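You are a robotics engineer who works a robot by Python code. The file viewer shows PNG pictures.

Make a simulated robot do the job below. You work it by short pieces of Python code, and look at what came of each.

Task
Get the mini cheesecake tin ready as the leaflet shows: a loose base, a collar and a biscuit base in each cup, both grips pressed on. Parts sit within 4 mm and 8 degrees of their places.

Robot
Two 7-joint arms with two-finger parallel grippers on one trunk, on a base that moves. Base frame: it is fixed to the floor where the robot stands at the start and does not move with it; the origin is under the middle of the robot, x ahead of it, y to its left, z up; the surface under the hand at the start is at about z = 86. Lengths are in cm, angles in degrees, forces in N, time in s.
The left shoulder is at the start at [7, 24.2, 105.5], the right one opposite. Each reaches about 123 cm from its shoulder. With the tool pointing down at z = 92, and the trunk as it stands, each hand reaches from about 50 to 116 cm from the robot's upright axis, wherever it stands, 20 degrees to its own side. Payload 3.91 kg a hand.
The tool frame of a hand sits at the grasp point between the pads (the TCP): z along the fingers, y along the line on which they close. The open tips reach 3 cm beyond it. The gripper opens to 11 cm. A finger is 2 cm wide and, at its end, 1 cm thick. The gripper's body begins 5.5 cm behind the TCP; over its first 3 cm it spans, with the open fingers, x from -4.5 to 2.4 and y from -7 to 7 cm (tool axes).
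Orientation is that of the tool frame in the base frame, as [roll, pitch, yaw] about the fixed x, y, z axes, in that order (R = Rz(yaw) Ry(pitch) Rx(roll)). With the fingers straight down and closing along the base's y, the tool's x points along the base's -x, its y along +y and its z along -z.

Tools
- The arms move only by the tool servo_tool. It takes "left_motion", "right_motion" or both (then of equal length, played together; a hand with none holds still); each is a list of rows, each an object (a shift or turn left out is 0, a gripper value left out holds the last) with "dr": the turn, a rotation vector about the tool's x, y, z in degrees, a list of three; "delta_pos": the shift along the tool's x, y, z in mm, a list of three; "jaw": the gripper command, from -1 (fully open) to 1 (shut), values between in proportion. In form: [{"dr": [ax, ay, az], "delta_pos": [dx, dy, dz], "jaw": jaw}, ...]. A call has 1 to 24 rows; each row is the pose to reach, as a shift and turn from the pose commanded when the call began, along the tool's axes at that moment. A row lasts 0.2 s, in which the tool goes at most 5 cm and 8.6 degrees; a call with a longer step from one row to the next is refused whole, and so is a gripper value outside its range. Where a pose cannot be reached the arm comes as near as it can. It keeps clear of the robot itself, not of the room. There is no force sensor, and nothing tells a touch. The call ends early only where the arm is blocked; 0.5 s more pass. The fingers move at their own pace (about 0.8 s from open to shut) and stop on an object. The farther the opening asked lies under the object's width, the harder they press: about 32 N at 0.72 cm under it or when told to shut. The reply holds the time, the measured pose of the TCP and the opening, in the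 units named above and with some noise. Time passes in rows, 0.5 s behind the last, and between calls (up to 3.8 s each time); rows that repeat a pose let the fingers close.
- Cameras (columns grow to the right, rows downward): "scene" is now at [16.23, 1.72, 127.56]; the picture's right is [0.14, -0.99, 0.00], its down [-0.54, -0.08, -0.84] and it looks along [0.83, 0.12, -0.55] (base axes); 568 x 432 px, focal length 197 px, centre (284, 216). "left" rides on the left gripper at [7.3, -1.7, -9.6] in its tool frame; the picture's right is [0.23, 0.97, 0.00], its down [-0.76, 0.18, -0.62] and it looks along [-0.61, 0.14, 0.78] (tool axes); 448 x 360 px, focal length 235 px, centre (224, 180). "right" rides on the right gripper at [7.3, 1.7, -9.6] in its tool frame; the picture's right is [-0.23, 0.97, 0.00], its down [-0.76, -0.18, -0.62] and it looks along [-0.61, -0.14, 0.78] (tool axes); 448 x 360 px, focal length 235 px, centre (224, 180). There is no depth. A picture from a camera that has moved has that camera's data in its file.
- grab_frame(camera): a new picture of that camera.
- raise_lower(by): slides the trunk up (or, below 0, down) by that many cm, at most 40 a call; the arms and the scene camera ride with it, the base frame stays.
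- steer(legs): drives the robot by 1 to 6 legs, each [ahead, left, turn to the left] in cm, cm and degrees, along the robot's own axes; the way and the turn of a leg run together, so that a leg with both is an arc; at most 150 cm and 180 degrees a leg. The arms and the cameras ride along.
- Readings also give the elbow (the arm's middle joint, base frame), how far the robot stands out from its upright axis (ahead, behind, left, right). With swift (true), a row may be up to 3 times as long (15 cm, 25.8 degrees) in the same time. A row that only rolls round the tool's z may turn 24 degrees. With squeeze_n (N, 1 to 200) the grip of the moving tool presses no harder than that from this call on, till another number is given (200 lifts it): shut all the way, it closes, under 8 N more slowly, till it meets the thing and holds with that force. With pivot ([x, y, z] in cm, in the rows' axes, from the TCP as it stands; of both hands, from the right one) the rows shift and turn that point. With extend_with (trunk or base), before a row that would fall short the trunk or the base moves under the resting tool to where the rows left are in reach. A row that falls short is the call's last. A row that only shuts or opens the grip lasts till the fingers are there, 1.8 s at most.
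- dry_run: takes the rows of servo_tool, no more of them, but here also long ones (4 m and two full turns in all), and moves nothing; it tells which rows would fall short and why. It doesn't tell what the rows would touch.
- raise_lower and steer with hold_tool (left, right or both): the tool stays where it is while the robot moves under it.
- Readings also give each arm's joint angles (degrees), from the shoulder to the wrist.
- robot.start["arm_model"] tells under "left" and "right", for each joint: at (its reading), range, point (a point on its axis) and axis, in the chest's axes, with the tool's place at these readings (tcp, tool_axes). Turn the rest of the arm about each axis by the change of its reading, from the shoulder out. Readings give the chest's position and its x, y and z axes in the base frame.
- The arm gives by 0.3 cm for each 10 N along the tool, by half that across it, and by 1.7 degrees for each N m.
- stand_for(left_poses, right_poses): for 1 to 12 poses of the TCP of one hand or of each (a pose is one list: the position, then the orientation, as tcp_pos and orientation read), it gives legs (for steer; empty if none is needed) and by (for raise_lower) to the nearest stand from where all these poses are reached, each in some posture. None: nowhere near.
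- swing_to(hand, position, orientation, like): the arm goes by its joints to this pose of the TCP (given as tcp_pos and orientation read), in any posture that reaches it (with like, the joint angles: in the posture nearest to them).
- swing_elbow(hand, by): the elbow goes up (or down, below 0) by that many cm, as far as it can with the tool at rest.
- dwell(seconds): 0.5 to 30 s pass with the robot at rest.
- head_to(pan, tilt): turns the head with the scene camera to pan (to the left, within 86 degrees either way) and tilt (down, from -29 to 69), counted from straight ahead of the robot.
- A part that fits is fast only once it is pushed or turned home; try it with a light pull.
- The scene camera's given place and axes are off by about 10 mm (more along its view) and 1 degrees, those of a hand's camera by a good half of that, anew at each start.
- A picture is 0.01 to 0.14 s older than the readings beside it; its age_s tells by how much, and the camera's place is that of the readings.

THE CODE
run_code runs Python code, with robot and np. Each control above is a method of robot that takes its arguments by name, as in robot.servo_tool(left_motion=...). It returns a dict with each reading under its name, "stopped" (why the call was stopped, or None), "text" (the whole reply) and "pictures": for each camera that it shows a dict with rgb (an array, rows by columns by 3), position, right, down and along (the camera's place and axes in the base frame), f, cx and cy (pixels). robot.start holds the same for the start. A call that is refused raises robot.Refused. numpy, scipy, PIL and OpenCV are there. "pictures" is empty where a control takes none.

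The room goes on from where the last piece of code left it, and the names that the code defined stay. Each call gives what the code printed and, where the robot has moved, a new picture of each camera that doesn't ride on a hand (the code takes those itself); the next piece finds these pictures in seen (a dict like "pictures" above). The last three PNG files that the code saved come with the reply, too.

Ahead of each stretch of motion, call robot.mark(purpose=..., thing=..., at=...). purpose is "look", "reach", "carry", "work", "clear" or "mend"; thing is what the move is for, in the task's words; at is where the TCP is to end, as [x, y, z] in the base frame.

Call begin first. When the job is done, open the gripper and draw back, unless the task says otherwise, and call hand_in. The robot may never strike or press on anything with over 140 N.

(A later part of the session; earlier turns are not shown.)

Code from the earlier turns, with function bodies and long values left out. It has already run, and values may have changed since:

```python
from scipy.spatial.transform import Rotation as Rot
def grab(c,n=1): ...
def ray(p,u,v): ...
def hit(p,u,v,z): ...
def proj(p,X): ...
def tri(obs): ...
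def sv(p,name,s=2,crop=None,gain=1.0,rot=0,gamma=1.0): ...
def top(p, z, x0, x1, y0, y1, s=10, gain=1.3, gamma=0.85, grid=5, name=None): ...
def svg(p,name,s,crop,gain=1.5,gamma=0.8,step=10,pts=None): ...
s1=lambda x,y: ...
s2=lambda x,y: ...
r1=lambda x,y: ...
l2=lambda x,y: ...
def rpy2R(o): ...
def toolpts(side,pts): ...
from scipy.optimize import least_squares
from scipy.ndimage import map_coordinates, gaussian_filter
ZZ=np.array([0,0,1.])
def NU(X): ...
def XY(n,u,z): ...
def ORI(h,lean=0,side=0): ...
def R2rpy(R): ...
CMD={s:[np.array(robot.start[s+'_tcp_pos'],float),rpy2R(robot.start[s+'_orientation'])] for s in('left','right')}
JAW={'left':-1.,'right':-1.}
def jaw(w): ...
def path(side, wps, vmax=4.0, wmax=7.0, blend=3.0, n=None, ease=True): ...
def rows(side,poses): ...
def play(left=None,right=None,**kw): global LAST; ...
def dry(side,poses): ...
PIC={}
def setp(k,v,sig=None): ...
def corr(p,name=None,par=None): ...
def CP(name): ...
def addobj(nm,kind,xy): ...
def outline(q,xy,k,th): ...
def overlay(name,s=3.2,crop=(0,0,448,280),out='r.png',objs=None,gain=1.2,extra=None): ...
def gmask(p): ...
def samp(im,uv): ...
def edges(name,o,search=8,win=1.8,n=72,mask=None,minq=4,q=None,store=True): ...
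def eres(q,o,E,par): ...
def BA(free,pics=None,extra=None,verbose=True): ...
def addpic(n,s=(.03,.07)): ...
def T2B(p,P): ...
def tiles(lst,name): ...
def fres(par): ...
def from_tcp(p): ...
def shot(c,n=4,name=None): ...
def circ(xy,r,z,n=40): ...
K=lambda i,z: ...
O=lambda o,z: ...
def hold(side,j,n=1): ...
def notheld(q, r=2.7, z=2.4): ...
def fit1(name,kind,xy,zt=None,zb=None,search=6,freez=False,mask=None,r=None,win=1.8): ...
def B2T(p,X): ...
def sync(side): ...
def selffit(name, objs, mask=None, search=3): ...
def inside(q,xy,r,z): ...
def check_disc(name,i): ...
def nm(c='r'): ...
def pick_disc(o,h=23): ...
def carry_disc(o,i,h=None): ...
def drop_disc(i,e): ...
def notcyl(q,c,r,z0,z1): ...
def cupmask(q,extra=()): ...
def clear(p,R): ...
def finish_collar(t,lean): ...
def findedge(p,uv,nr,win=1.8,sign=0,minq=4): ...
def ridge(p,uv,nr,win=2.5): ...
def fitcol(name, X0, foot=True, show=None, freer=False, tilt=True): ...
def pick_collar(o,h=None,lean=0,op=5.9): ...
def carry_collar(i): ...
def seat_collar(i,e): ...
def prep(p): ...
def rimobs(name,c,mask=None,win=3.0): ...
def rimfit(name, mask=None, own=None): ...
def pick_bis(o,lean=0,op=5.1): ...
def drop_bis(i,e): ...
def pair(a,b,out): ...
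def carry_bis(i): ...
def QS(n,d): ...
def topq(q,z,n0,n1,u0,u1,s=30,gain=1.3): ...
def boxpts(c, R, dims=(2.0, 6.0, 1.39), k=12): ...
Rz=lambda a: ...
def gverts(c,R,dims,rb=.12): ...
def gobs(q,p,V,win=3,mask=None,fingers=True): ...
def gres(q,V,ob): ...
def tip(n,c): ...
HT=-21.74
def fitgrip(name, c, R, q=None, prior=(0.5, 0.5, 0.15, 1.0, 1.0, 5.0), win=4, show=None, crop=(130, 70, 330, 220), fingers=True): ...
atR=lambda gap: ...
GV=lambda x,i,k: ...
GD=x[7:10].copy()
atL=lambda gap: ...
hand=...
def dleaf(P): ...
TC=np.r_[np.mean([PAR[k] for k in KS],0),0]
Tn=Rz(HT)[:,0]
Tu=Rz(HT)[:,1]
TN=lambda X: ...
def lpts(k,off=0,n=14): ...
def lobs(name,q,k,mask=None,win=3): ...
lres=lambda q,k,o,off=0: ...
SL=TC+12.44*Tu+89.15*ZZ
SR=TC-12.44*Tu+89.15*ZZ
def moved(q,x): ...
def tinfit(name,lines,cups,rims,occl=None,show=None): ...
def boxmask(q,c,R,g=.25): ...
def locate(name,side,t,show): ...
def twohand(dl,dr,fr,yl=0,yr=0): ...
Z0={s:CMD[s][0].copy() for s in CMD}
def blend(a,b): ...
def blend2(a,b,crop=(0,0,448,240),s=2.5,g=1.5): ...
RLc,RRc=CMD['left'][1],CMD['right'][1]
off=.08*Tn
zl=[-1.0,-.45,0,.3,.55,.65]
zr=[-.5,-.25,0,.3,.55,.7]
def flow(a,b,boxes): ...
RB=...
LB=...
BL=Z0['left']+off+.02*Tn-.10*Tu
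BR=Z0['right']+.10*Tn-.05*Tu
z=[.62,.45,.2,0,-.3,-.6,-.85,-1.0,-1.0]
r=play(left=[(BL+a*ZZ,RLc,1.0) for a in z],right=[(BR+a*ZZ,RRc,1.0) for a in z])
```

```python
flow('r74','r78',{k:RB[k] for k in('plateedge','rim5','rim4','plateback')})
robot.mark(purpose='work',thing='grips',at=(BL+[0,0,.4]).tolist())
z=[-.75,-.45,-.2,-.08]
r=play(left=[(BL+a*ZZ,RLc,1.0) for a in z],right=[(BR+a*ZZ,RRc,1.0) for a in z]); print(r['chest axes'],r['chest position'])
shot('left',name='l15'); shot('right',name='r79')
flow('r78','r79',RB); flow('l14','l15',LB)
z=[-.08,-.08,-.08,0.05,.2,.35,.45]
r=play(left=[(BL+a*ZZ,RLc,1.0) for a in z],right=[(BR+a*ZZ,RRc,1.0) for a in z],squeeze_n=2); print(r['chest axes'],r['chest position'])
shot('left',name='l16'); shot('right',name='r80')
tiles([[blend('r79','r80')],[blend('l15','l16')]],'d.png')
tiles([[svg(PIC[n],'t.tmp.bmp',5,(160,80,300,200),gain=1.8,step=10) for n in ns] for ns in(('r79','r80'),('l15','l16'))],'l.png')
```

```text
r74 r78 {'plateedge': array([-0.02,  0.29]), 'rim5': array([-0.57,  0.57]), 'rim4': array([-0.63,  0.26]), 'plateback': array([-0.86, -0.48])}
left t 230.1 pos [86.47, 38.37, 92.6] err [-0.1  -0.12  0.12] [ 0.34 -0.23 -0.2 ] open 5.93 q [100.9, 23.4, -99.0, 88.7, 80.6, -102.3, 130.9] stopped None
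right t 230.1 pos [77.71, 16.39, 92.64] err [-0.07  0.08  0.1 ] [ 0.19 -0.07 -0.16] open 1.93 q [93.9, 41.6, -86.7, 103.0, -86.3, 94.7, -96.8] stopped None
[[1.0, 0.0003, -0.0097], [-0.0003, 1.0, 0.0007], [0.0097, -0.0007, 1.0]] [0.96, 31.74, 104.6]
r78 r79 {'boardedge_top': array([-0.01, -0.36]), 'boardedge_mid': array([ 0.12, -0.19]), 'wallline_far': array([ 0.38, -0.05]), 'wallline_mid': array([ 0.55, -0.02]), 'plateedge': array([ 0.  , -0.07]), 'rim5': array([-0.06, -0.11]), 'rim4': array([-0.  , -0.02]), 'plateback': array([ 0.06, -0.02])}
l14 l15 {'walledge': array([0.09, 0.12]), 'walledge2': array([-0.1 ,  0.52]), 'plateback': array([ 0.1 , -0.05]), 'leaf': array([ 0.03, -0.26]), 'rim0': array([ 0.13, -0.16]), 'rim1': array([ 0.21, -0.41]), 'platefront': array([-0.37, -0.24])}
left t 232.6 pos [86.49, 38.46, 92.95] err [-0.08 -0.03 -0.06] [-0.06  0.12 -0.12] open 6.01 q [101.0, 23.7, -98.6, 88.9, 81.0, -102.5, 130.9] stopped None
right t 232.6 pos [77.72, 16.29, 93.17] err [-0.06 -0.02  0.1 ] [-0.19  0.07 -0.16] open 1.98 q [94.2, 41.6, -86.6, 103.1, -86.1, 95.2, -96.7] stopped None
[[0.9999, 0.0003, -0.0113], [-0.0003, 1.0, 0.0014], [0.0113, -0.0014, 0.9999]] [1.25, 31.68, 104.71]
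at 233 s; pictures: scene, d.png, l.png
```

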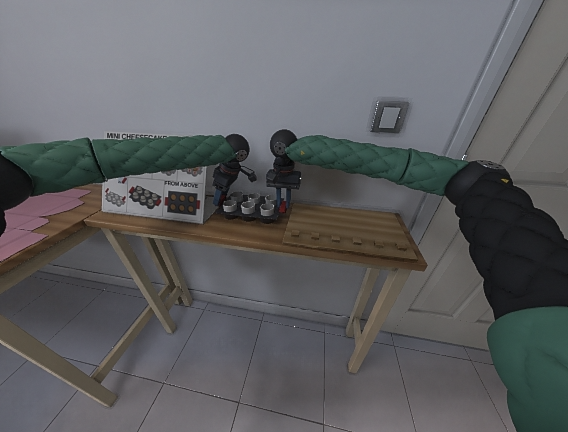

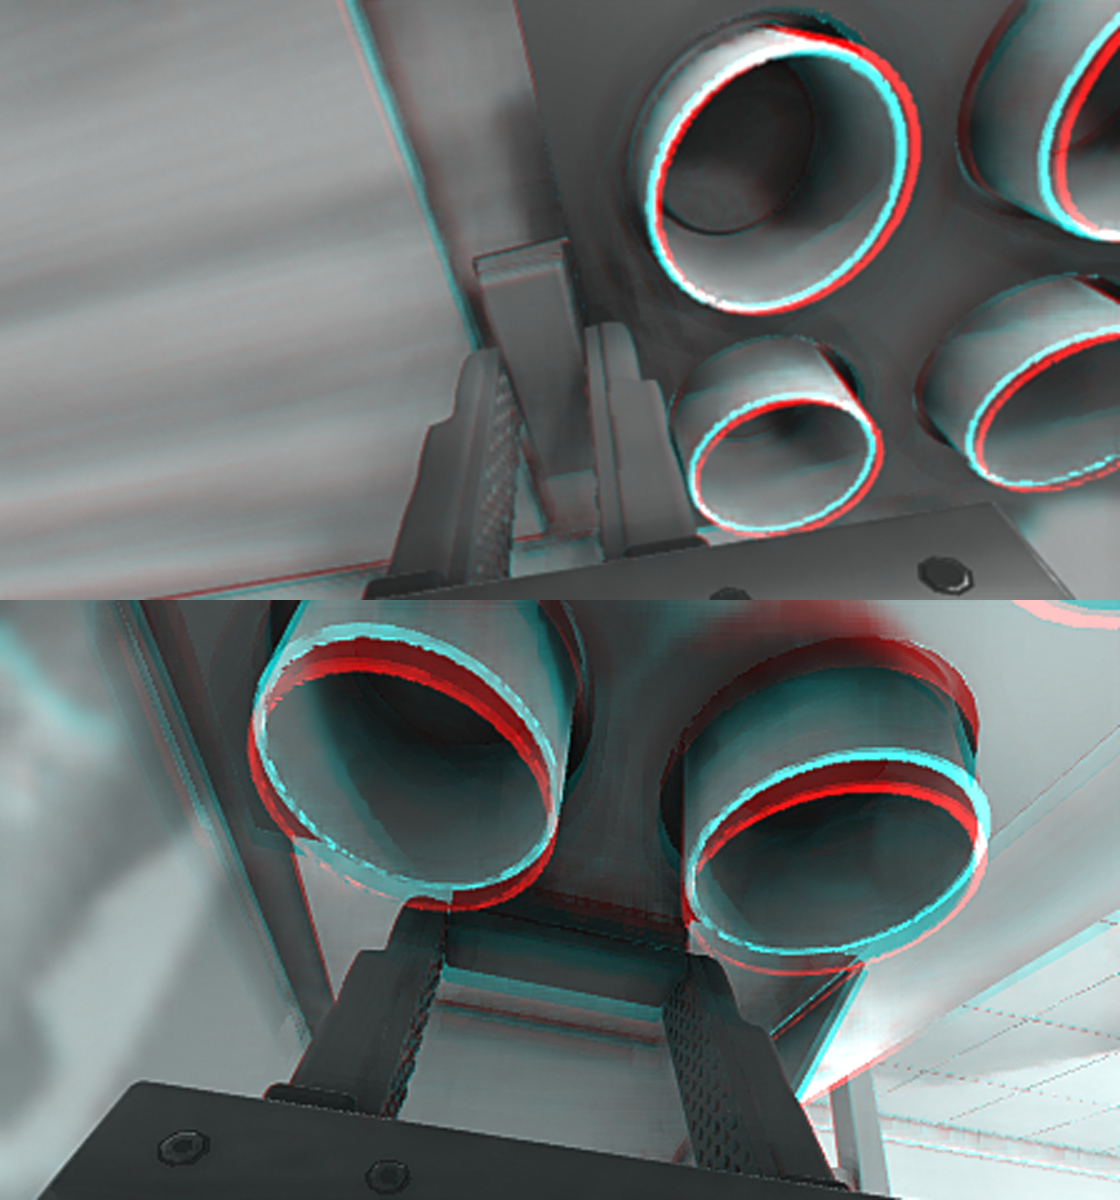

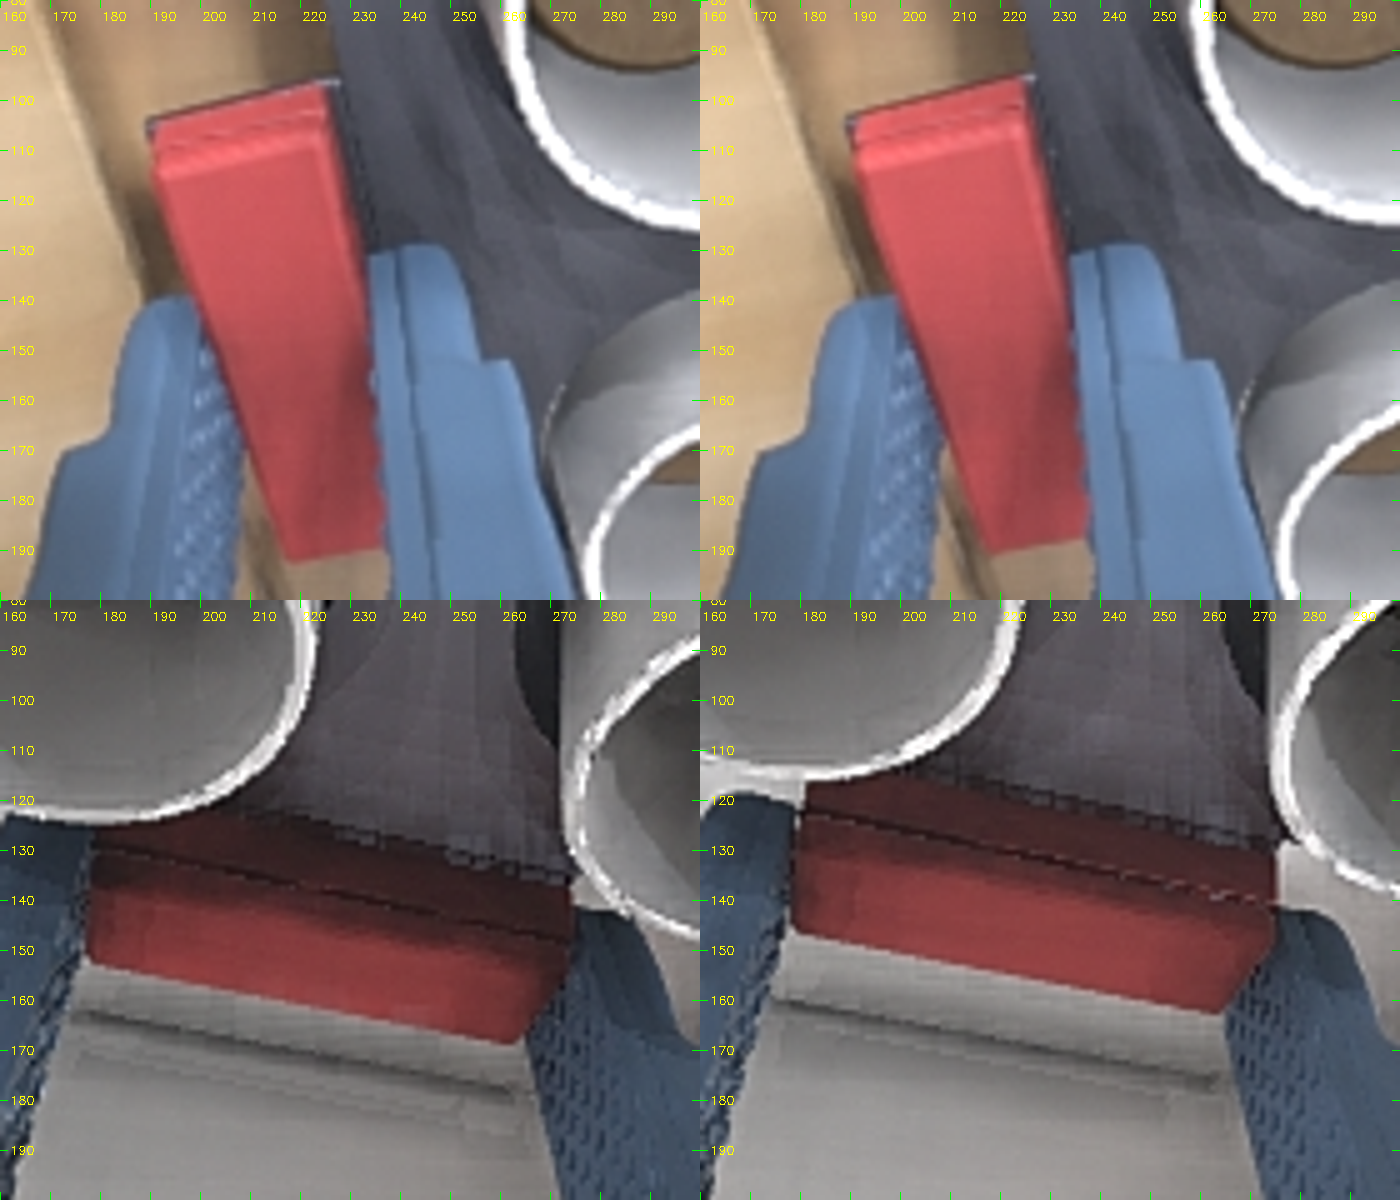

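```python
def locate2(name,side):
    p=PIC[name]; q=CP(name); S_=SR if side=='right' else SL; c=S_+[0,0,GD[2]]; R=Rz(HT+90)
    if side=='right': q=tinfit(name,['rightF','rightB','tabRF','tabRO','back','front'],[2,3,4,5],[2,3,4,5],boxmask(q,c,R))
    else: q=tinfit(name,['leftF','leftB','tabLF','tabLB','back','front'],[0,1],[0,1],boxmask(q,c,R))
    c2,R2,x,m,k=fitgrip(name,c,R,q=q,prior=(.2,.2,.4,1,1,1),show='t.tmp.bmp')
    print(name,'grip - seat (n,u,z)',np.array([(c2-c)@Tn,(c2-c)@Tu,(c2-c)[2]]),'rot',x[3:],round(m,2),k,'in tool',B2T(q,c2),'tcp z',round(q['tcp'][2],2))
for n in('r74','r78','r79','r80'): locate2(n,'right')
for n in('l14','l15','l16'): locate2(n,'left')
flow('r79','r80',{'tabcornerL':(184,98,196,110),'tabcornerR':(220,90,234,101),'gripfar':(212,184,234,197),'gripnear':(198,103,220,118),'plateback':(350,178,390,196)})
tiles([[svg(PIC[n],'t.tmp.bmp',12,(180,85,240,125),gain=1.8,step=10) for n in('r79','r80')],[svg(PIC[n],'t.tmp.bmp',12,(195,165,255,205),gain=1.8,step=10) for n in('r79','r80')]],'r.png')
```

```text
r74 pose corr [-0.05  0.05  0.04  0.01 -0.08 -0.15  0.02 -0.04  0.01 -0.05 -0.01  0.03  0.02 -0.01] mad 0.2 {'rightF': (5, 0.38)} {2: 34, 3: 36, 4: 47, 5: 52}
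r74 grip - seat (n,u,z) [-0.01  0.05  0.01] rot [-0.3   0.48  0.03] 0.16 85 in tool [ 0.01 -0.01  2.15] tcp z 92.7
r78 pose corr [-0.06  0.06  0.07  0.05 -0.11 -0.08  0.02 -0.05  0.   -0.05 -0.02 -0.    0.02 -0.04] mad 0.19 {'rightF': (5, 0.64)} {2: 36, 3: 38, 4: 50, 5: 51}
r78 grip - seat (n,u,z) [-0.03  0.06  0.05] rot [-0.44  0.67  0.03] 0.14 85 in tool [ 0.03 -0.01  2.12] tcp z 92.71
r79 pose corr [-0.06  0.06  0.07  0.03 -0.13 -0.2   0.02 -0.06  0.   -0.05 -0.02 -0.01  0.02 -0.04] mad 0.17 {'rightF': (5, 0.66)} {2: 36, 3: 39, 4: 49, 5: 51}
r79 grip - seat (n,u,z) [-0.02  0.05  0.04] rot [-0.39  0.62  0.06] 0.15 85 in tool [ 0.02 -0.01  2.13] tcp z 92.71
r80 pose corr [-0.04  0.2  -0.11 -0.01 -0.21  0.16 -0.03 -0.07  0.    0.    0.01 -0.03  0.01 -0.11] mad 0.16 {} {2: 32, 3: 19, 4: 44, 5: 35}
r80 grip - seat (n,u,z) [-0.02  0.08  0.21] rot [-0.53  1.24  0.31] 0.14 86 in tool [ 0.04 -0.    2.31] tcp z 93.06
l14 pose corr [-0.12 -0.06 -0.09  0.2  -0.   -0.01 -0.01  0.01  0.03 -0.  ] mad 0.15 {} {}
l14 grip - seat (n,u,z) [-0.09 -0.05  0.06] rot [ 0.13 -0.04 -0.03] 0.06 73 in tool [-0.3   0.07  2.26] tcp z 92.51
l15 pose corr [-0.13 -0.06 -0.09  0.24  0.02 -0.01 -0.01  0.01  0.03 -0.  ] mad 0.14 {} {}
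l15 grip - seat (n,u,z) [0.   0.01 0.02] rot [ 0.17  0.   -0.07] 0.05 70 in tool [-0.34 -0.02  2.32] tcp z 92.51
l16 pose corr [-0.09  0.01 -0.04  0.07 -0.   -0.04 -0.    0.01  0.01 -0.02] mad 0.15 {} {}
l16 grip - seat (n,u,z) [-0.05 -0.14  0.11] rot [0.2  1.18 0.11] 0.07 106 in tool [0.05 0.02 2.47] tcp z 92.91
r79 r80 {'tabcornerL': array([-0.27, -0.74]), 'tabcornerR': array([-0.16, -0.74]), 'gripfar': array([ 1.19, -2.  ]), 'gripnear': array([-1.41, -1.05]), 'plateback': array([-3.16, -2.11])}
at 233 s; pictures: r.png
```

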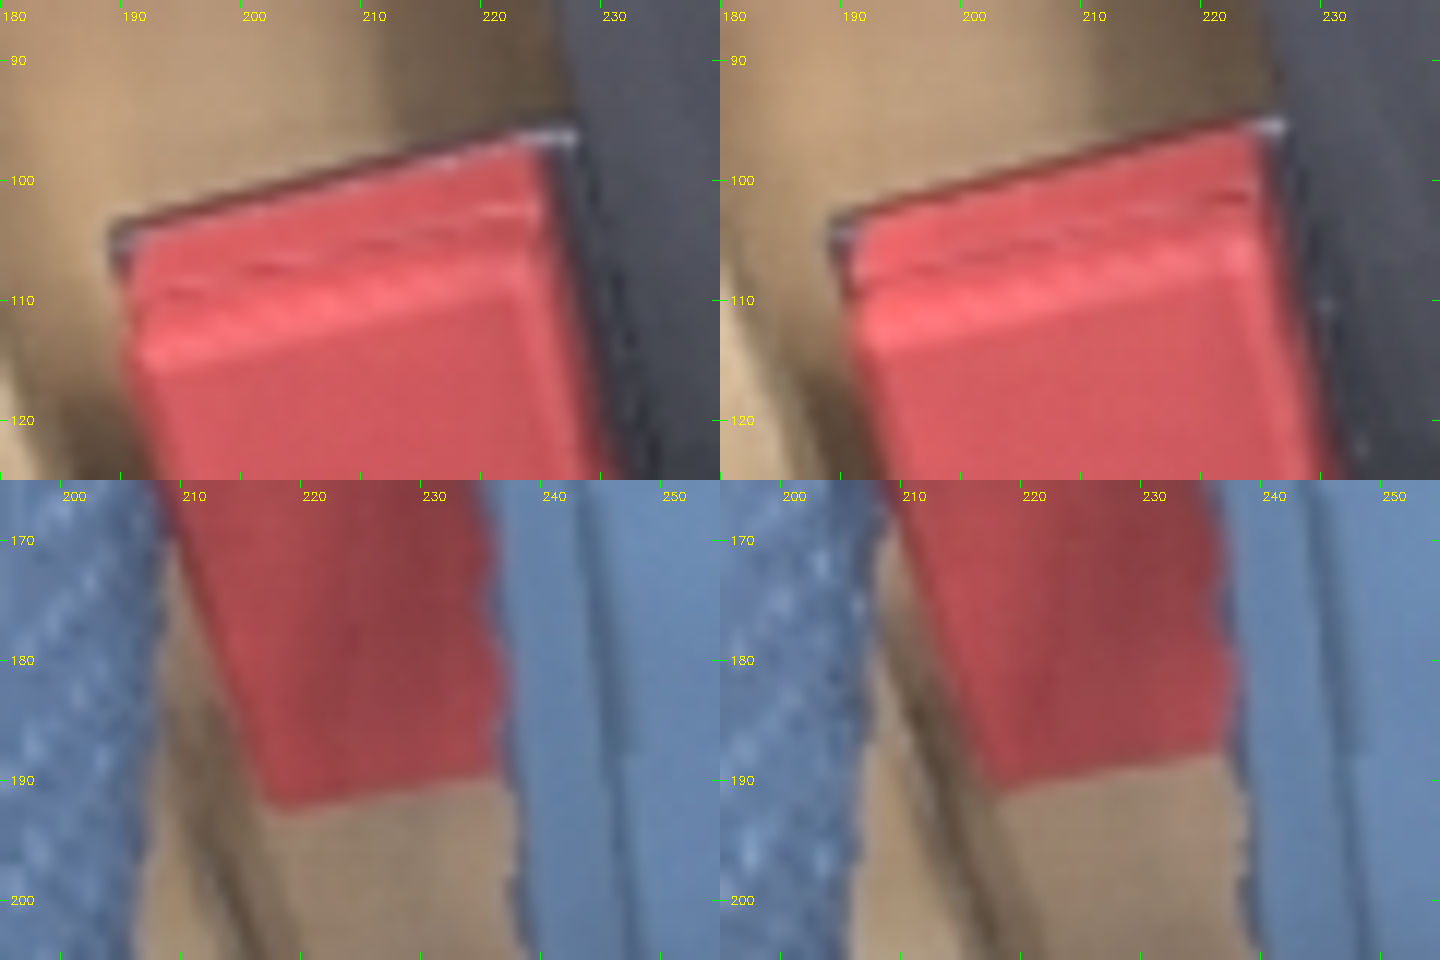

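```python
robot.mark(purpose='clear',thing='grips',at=CMD['left'][0].tolist())
r=play(left=hold('left',jaw(7.0)),right=hold('right',jaw(3.0))); print(r['chest axes'],r['chest position'])
shot('left',8,name='l17'); shot('right',8,name='r81')
locate2('r81','right'); locate2('l17','left')
flow('r80','r81',{'tabcornerL':(184,98,196,110),'tabcornerR':(220,90,234,101),'gripfar':(216,184,234,197),'gripnear':(198,103,220,118),'rim5':RB['rim5'],'rim4':RB['rim4'],'board':RB['boardedge_mid']})
flow('l16','l17',{'rim0':LB['rim0'],'rim1':LB['rim1'],'gripfar':(190,142,250,168),'seam':(195,120,255,142),'leaf':LB['leaf']})
tiles([[blend('r80','r81')],[blend('l16','l17')]],'d.png')
tiles([[svg(PIC[n],'t.tmp.bmp',5,(160,80,300,200),gain=1.8,step=10) for n in ns] for ns in(('r80','r81'),('l16','l17'))],'l.png')
```

```text
left t 233.5 pos [86.6, 38.45, 92.96] err [ 0.03 -0.04 -0.05] [-0.03  0.21 -0.18] open 6.97 q [101.0, 23.6, -98.6, 88.7, 81.1, -102.6, 130.8] stopped None
right t 233.5 pos [77.76, 16.32, 93.2] err [-0.02  0.01  0.13] [-0.19  0.07 -0.16] open 2.98 q [94.2, 41.6, -86.6, 103.0, -86.1, 95.2, -96.8] stopped None
[[0.9999, 0.0003, -0.0112], [-0.0003, 1.0, 0.0013], [0.0112, -0.0013, 0.9999]] [1.24, 31.7, 104.71]
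r81 pose corr [-0.05  0.15 -0.08  0.71  0.26  0.14  0.08 -0.05 -0.    0.    0.04 -0.05  0.04  0.16] mad 0.21 {} {2: 37, 3: 36, 4: 42, 5: 47}
r81 grip - seat (n,u,z) [-0.    0.08  0.08] rot [-0.03  2.41  0.45] 0.16 151 in tool [ 0.03 -0.03  2.49] tcp z 93.12
l17 pose corr [-0.13  0.01 -0.01  0.13 -0.01 -0.02 -0.01  0.01  0.02 -0.01] mad 0.13 {} {}
l17 grip - seat (n,u,z) [-0.03 -0.07  0.05] rot [ 0.07  0.11 -0.16] 0.08 110 in tool [0.05 0.07 2.58] tcp z 92.95
r80 r81 {'tabcornerL': array([-0.38, -0.51]), 'tabcornerR': array([-0.8 , -0.32]), 'gripfar': array([ 0.92, -0.96]), 'gripnear': array([-3.77, -0.14]), 'rim5': array([-0.82, -0.44]), 'rim4': array([-0.74, -0.35]), 'board': array([-0.65, -0.81])}
l16 l17 {'rim0': array([ 1.39, -0.58]), 'rim1': array([ 1.33, -0.57]), 'gripfar': array([ 2.87, -0.1 ]), 'seam': array([-0.5 , -0.54]), 'leaf': array([ 0.83, -0.58])}
at 234 s; pictures: scene, d.png, l.png
```

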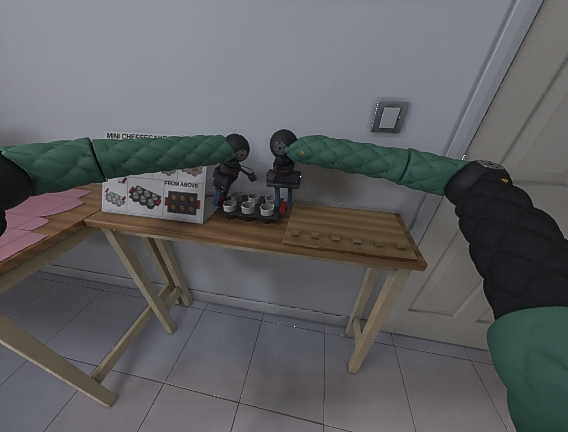

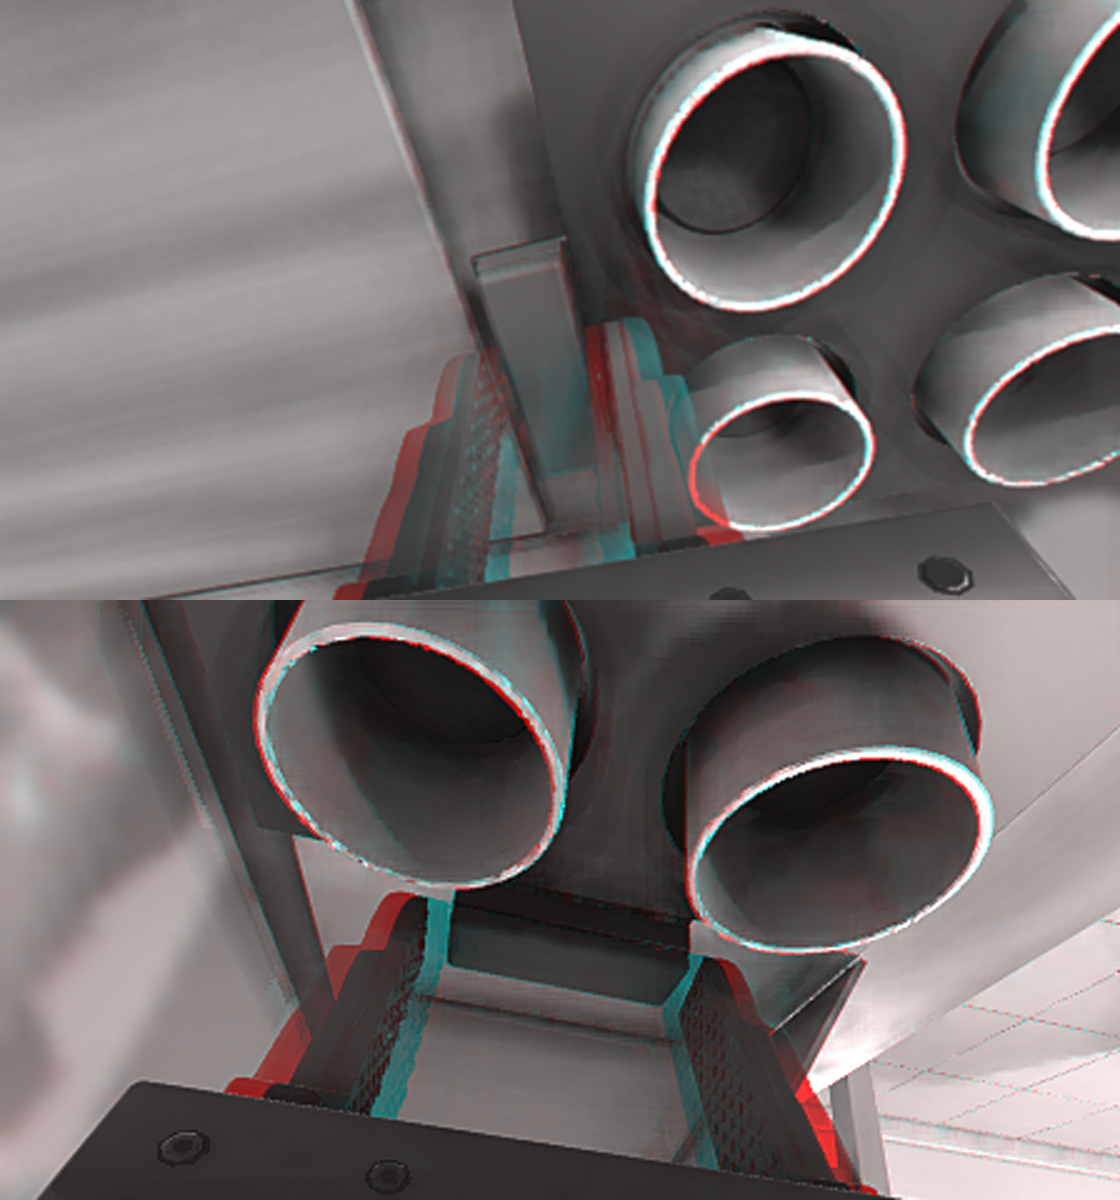

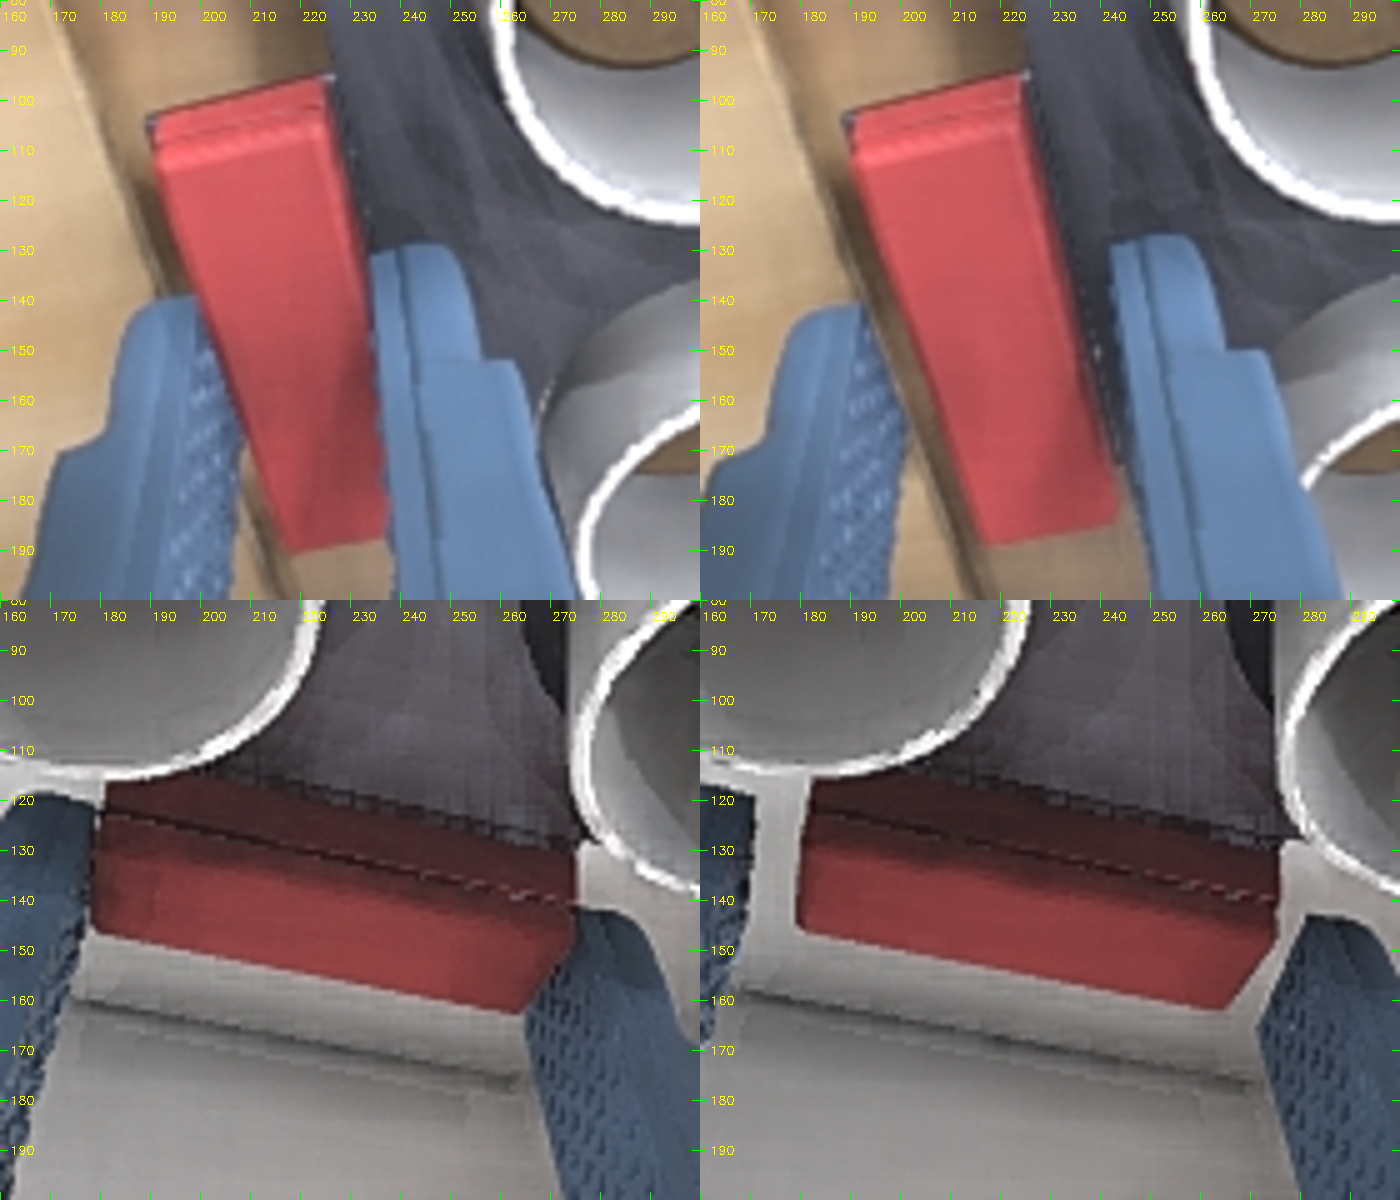

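```python
R29=RLc@Rot.from_euler('y',-4,degrees=True).as_matrix()
GLc=BL+.04*ZZ+RLc@[-.35,0,2.37]; PL=GLc-R29@[.92,0,3.02]; PR=BR+.88*ZZ
print(NU(GLc),NU(PL),NU(CMD['left'][0]),clear(PL,R29),clear(PL-1.1*ZZ,R29), 'other',np.min(np.linalg.norm((PL+hand@R29.T)[:,None]-(PR+(hand*[1,-1,1])@RRc.T)[None],axis=2)))
jl,jr=JAW['left'],JAW['right']; l0_,r0_=CMD['left'][0],CMD['right'][0]
R27=RLc@Rot.from_euler('y',-2,degrees=True).as_matrix()
upl=[(l0_+.6*ZZ,RLc,jl),(np.r_[(l0_[:2]+PL[:2])/2,PL[2]+.5],R27,jl),(PL+.7*ZZ,R29,jl),(PL+.7*ZZ,R29,1.),]
upr=[(r0_+.5*ZZ,RRc,jr),(PR+.55*ZZ,RRc,jr),(PR+.7*ZZ,RRc,jr),(PR+.7*ZZ,RRc,1.)]
robot.mark(purpose='mend',thing='grips',at=PR.tolist())
r=play(left=upl,right=upr,squeeze_n=200)
shot('left',name='l18'); shot('right',name='r82')
for n,s_,tp in(('l18','left',[.92,0,3.02]),('r82','right',[0,0,3.03])):
    q=tinfit(n,[],[],[0,1] if s_=='left' else [2,3,4,5]); print(s_,'tip - grip top',TN(T2B(q,tp))-TN((SL if s_=='left' else SR)+[0,0,GD[2]]))
tiles([[svg(PIC[n],'t.tmp.bmp',4.5,(150,60,310,200),gain=1.8,step=10) for n in('l18','r82')]],'l.png')
```

```text
[65.6  69.66 90.6 ] [65.6  69.   93.68] [65.61 68.34 93.01] {'wall': np.float64(4.44), 'leaf': np.float64(0.98)} {'wall': np.float64(4.44), 'leaf': np.float64(0.98)} other 4.149569741278302
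left t 235.4 pos [86.62, 38.9, 94.37] err [-0.19 -0.2  -0.01] [ 0.25  0.09 -0.26] open 0.01 q [103.5, 22.7, -101.9, 88.8, 80.4, -103.1, 130.9] stopped None
right t 235.4 pos [77.74, 16.29, 94.23] err [-0.04 -0.02  0.03] [-0.06  0.13 -0.16] open 0.0 q [94.4, 41.6, -86.4, 103.0, -85.8, 95.4, -96.8] stopped None
l18 pose corr [ 0.04  0.06 -0.07  0.2  -0.03  0.02 -0.01 -0.01  0.   -0.  ] mad 0.15 {} {}
left tip - grip top [0.02 0.1  0.67]
r82 pose corr [-0.01  0.32 -0.16  0.04 -0.05 -0.05 -0.02 -0.    0.   -0.03 -0.01  0.04  0.04 -0.01] mad 0.07 {} {}
right tip - grip top [0.01 0.22 0.49]
at 235 s; pictures: scene, l.png
```

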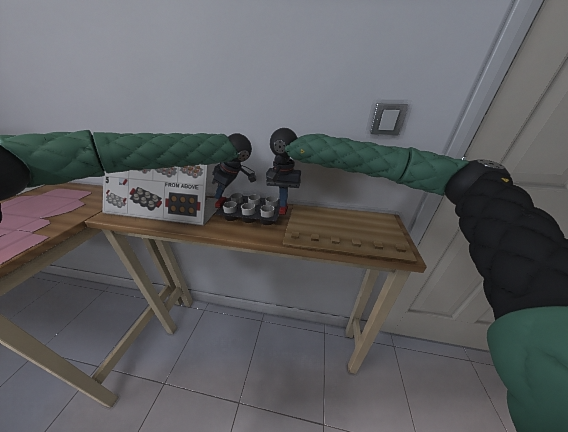

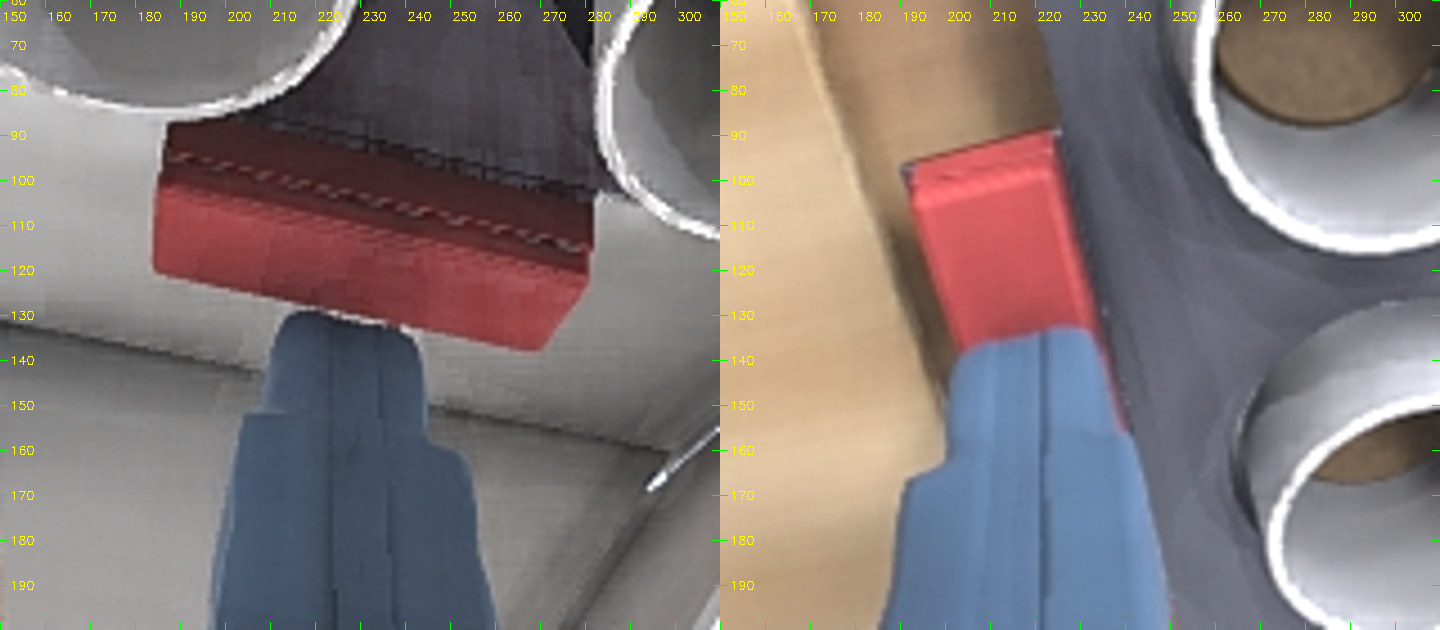

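```python
robot.mark(purpose='work',thing='grips',at=PR.tolist())
PL2=PL-.1*Tu; PR2=PR-.1*Tu+.08*ZZ
z=[.35,0,-.35,-.7,-1.05,-1.3,-1.4,-1.4]
r=play(left=[(PL2+a*ZZ,R29,1.0) for a in z],right=[(PR2+a*ZZ,RRc,1.0) for a in z]); print(r['chest axes'],r['chest position'])
shot('left',name='l19'); shot('right',name='r83')
z=[-1.1,-.7,-.35,0,.4,.7]
r=play(left=[(PL2+a*ZZ,R29,1.0) for a in z],right=[(PR2+a*ZZ,RRc,1.0) for a in z]); print(r['chest axes'],r['chest position'])
shot('left',8,name='l20'); shot('right',8,name='r84')
tiles([[svg(PIC[n],'t.tmp.bmp',4.5,(170,70,290,160),gain=1.8,step=10) for n in ns] for ns in(('l18','l19','l20'),('r82','r83','r84'))],'l.png')
tiles([[svg(PIC[n],'t.tmp.bmp',11,(182,80,232,115),gain=1.8,step=10) for n in('r82','r83','r84')],[svg(PIC[n],'t.tmp.bmp',11,(182,85,232,120),gain=1.8,step=10) for n in('r74','r79','r81')]],'r.png')
```

```text
left t 237.1 pos [86.59, 38.81, 93.84] err [-0.19 -0.2   1.56] [ 0.55 -0.5  -0.11] open 0.01 q [102.6, 22.3, -102.0, 88.1, 79.3, -102.9, 130.9] stopped None
right t 237.1 pos [77.73, 16.12, 93.71] err [-0.01 -0.1   1.53] [ 0.02 -0.22 -0.16] open 0.0 q [93.7, 41.4, -86.5, 102.3, -86.5, 95.0, -97.4] stopped None
[[1.0, 0.0004, -0.0046], [-0.0004, 1.0, 0.0009], [0.0046, -0.0009, 1.0]] [0.49, 31.62, 105.29]
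left t 239.3 pos [86.64, 39.03, 94.5] err [-0.14  0.02  0.12] [-0.03  0.2  -0.06] open 0.01 q [103.0, 22.9, -101.2, 88.9, 80.1, -103.6, 130.8] stopped None
right t 239.3 pos [77.68, 16.17, 94.34] err [-0.06 -0.05  0.06] [ 0.   -0.   -0.16] open 0.0 q [94.3, 41.7, -86.0, 103.0, -85.8, 95.8, -96.8] stopped None
[[0.9999, 0.0003, -0.0111], [-0.0003, 1.0, 0.0013], [0.0111, -0.0013, 0.9999]] [1.12, 31.62, 105.22]
at 239 s; pictures: scene, l.png, r.png
```

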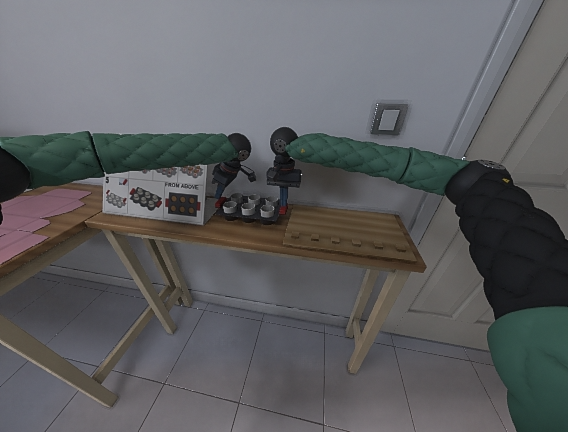

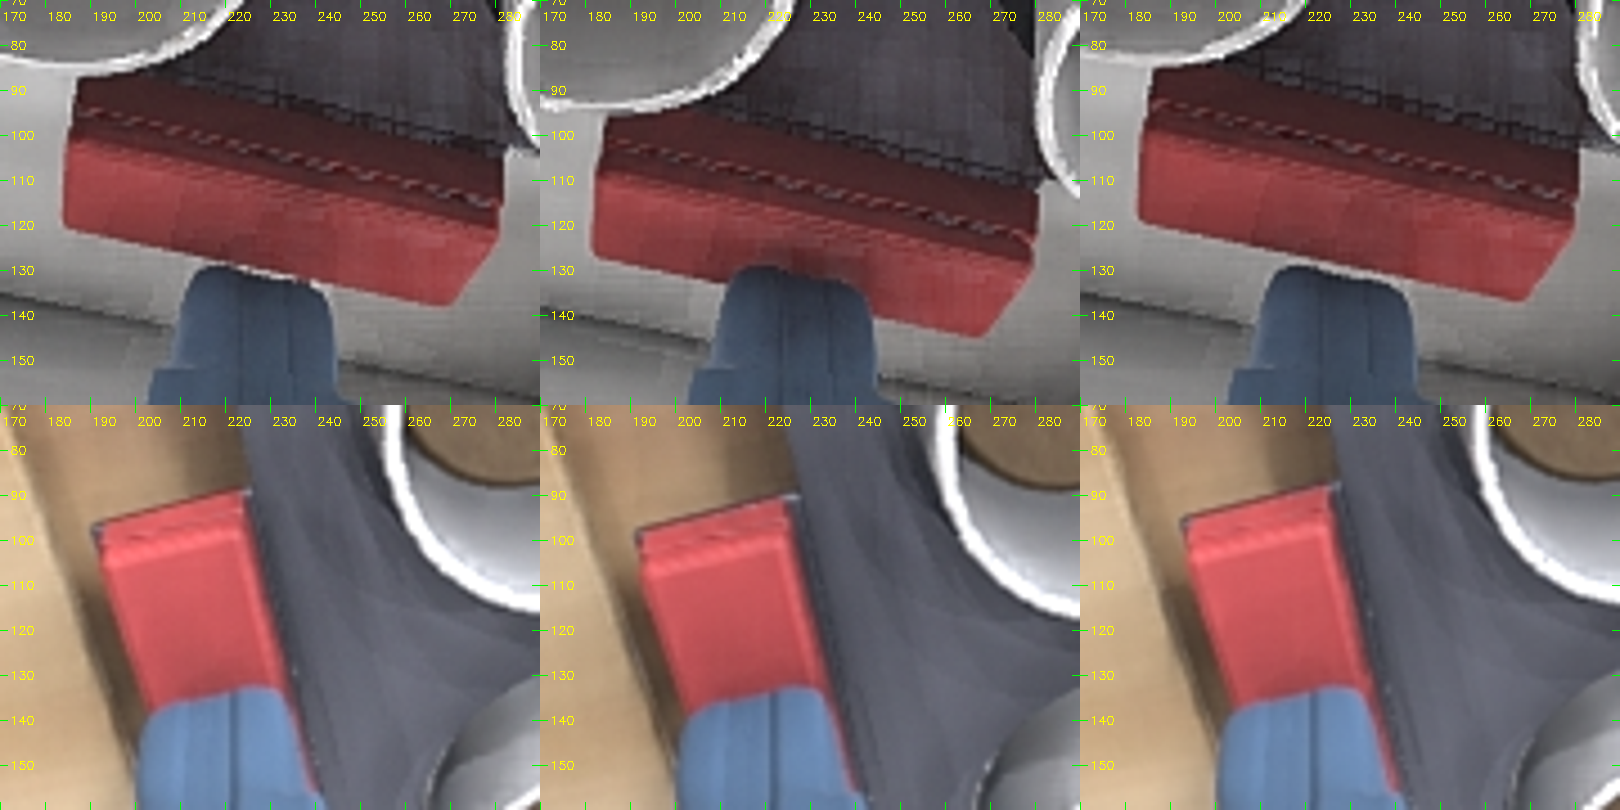

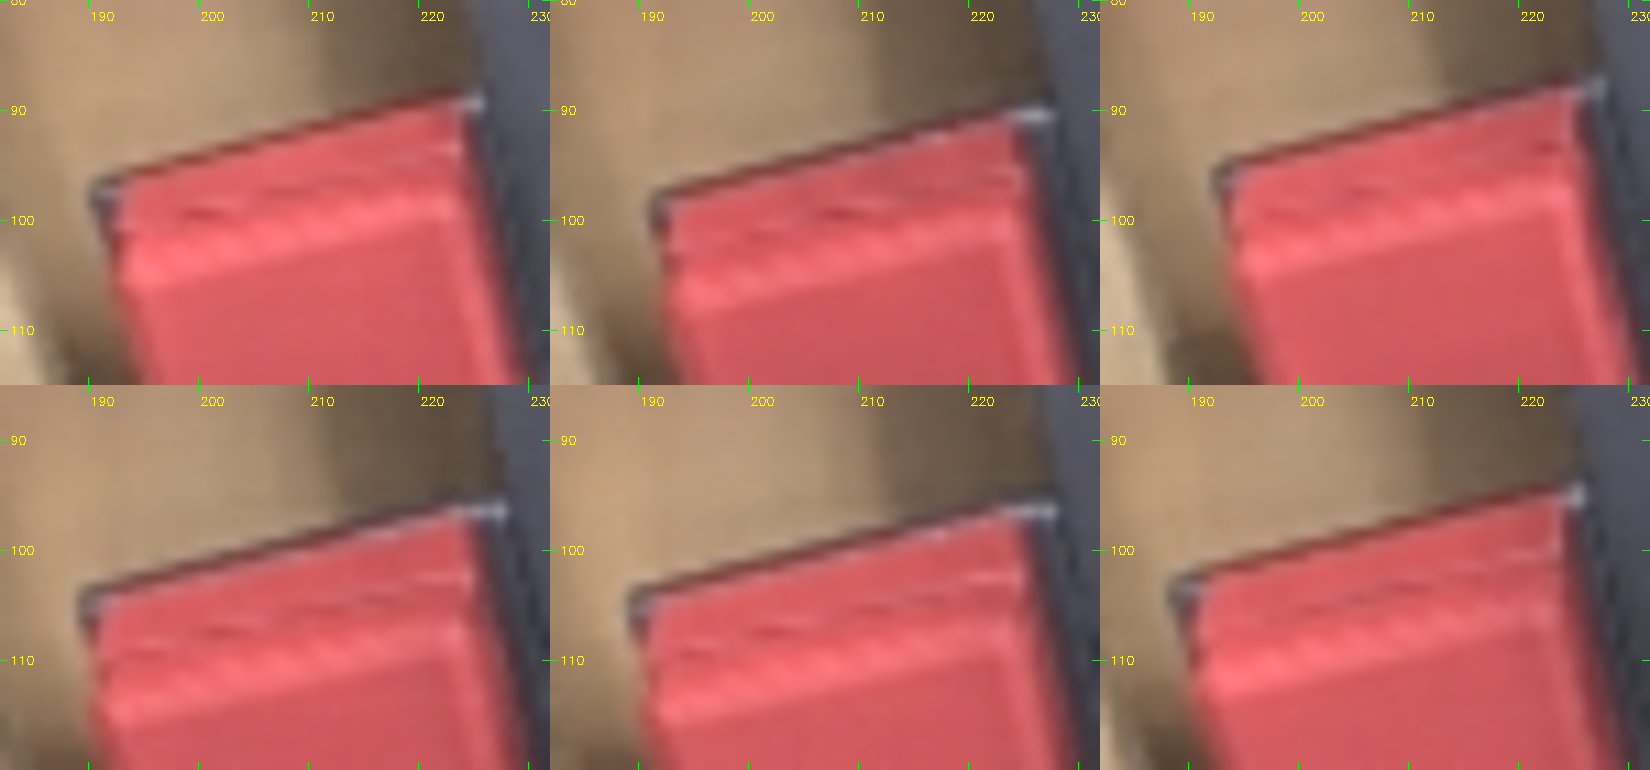

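```python
def rect(n,s=60,n0=-4.6,n1=-1.6,u0=-14.2,u1=-10.6,z=89.2):
    q=CP(n); ns=n0+(np.arange(int((n1-n0)*s))+.5)/s; us=u0+(np.arange(int((u1-u0)*s))+.5)/s
    N,U=np.meshgrid(ns,us,indexing='ij'); X=TC+N[...,None]*Tn+U[...,None]*Tu+z*ZZ
    return samp(np.asarray(q['rgb'],float),proj(q,X)),ns,us
def cen(g,x):
    w=np.clip(g-.5*g.max(),0,None); return (w*x).sum()/w.sum()
ims=[]
for n in('r73','r74','r75','r76','r78','r79','r80','r81','r82','r83','r84'):
    a,ns,us=rect(n); Bc=a[...,2]; G=a[...,1]; red=a[...,0]-1.25*G; br=a[...,0]-Bc
    sel=(ns>-4.4)&(ns<-3.6); pe=cen(np.clip(-np.gradient(br[sel].mean(0)),0,None),us)     # plate edge (u)
    sel=(us>pe-1.9)&(us<pe-.6); gp=np.clip(-np.gradient(G[:,sel].mean(1)),0,None)*(ns<-2.6); te=cen(gp,ns)   # tab front edge (n)
    ge=cen(np.clip(np.gradient(red[:,sel].mean(1)),0,None)*(ns<te+.35)*(ns>te-.1),ns)
    sel=(ns>ge+.08)&(ns<ge+.25); gr=cen(np.clip(-np.gradient(red[sel].mean(0)),0,None),us)
    print(n,'grip front - tab front %.3f'%(ge-te),'grip inner side - plate edge %.3f'%(gr-pe))
    ims.append(np.clip(a*1.7,0,255).astype(np.uint8))
tiles([ims[:6],ims[6:]+[ims[0]*0]],'r.png')
```

```text
r73 grip front - tab front 0.108 grip inner side - plate edge -0.209
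r74 grip front - tab front 0.094 grip inner side - plate edge -0.217
r75 grip front - tab front 0.083 grip inner side - plate edge -0.224
r76 grip front - tab front 0.038 grip inner side - plate edge -0.268
r78 grip front - tab front 0.082 grip inner side - plate edge -0.221
r79 grip front - tab front 0.086 grip inner side - plate edge -0.209
r80 grip front - tab front 0.048 grip inner side - plate edge -0.148
r81 grip front - tab front 0.049 grip inner side - plate edge -0.156
r82 grip front - tab front 0.043 grip inner side - plate edge -0.162
r83 grip front - tab front 0.077 grip inner side - plate edge -0.211
r84 grip front - tab front 0.064 grip inner side - plate edge -0.200
at 239 s; pictures: r.png
```

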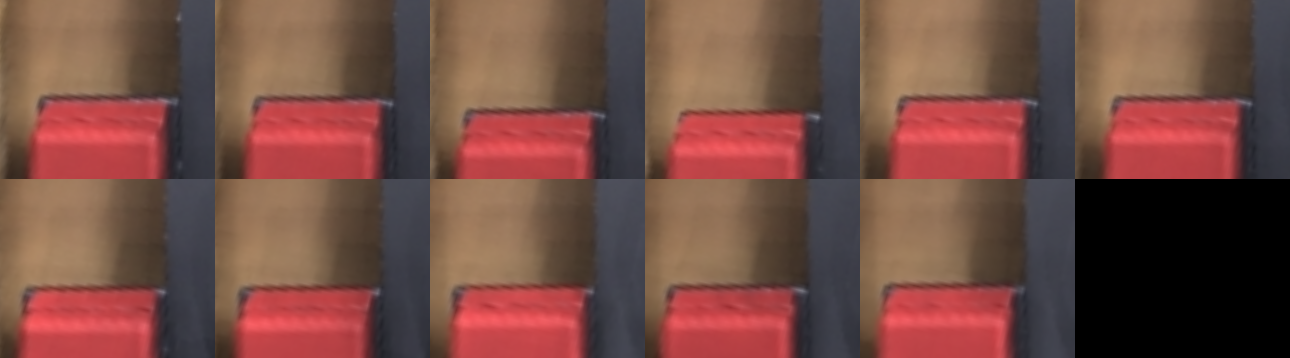

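```python
ims=[]
for n in('l9','l10','l12','l14','l15','l16','l17','l18','l19','l20'):
    c=SL+[0,0,GD[2]]; R=Rz(HT+90); q=CP(n)
    import io,contextlib
    with contextlib.redirect_stdout(io.StringIO()): q=tinfit(n,['leftF','leftB','tabLF','tabLB','back','front'],[0,1],[0,1],boxmask(q,c,R))
    c2,R2,x,m,k=fitgrip(n,c,R,q=q,prior=(.3,.3,.002,.02,.02,1))
    s=60; ns=-4.5+(np.arange(9*s)+.5)/s; us=10.2+(np.arange(int(3*s))+.5)/s
    U,N=np.meshgrid(us,ns,indexing='ij'); a=samp(np.asarray(q['rgb'],float),proj(q,TC+N[...,None]*Tn+U[...,None]*Tu+89.15*ZZ))
    sel=(ns>-2.4)&(ns<.6); g=a[:,sel,2].mean(1); red=(a[...,0]-1.25*a[...,1])[:,sel].mean(1)
    ge=cen(np.clip(np.gradient(red),0,None)*(us<11.9),us); line=cen(np.clip(np.gradient(np.gradient(gaussian_filter(g,3))),0,None)*(us<ge-.08)*(us>ge-.6),us)
    print(n,'n %.3f u %.3f yaw %.2f'%((c2-c)@Tn,(c2-c)@Tu,x[5]),'edge - plate line %.3f'%(ge-line))
    ims.append(np.clip(a*2.5,0,255).astype(np.uint8))
tiles([[ims[i],ims[i+5]] for i in range(5)],'l.png')
```

```text
l9 n -0.061 u 0.020 yaw -0.35 edge - plate line 0.100
l10 n -0.061 u 0.049 yaw -0.10 edge - plate line 0.110
l12 n -0.019 u 0.019 yaw -0.21 edge - plate line 0.341
l14 n 0.000 u 0.046 yaw -0.07 edge - plate line 0.081
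l15 n 0.000 u 0.043 yaw -0.27 edge - plate line 0.499
l16 n -0.043 u -0.009 yaw -0.03 edge - plate line 0.118
l17 n -0.042 u -0.008 yaw -0.09 edge - plate line 0.091
l18 n -0.063 u -0.022 yaw -0.19 edge - plate line 0.174
l19 n -0.046 u -0.014 yaw -0.02 edge - plate line 0.185
l20 n -0.058 u -0.024 yaw -0.03 edge - plate line 0.179
at 239 s; pictures: l.png
```

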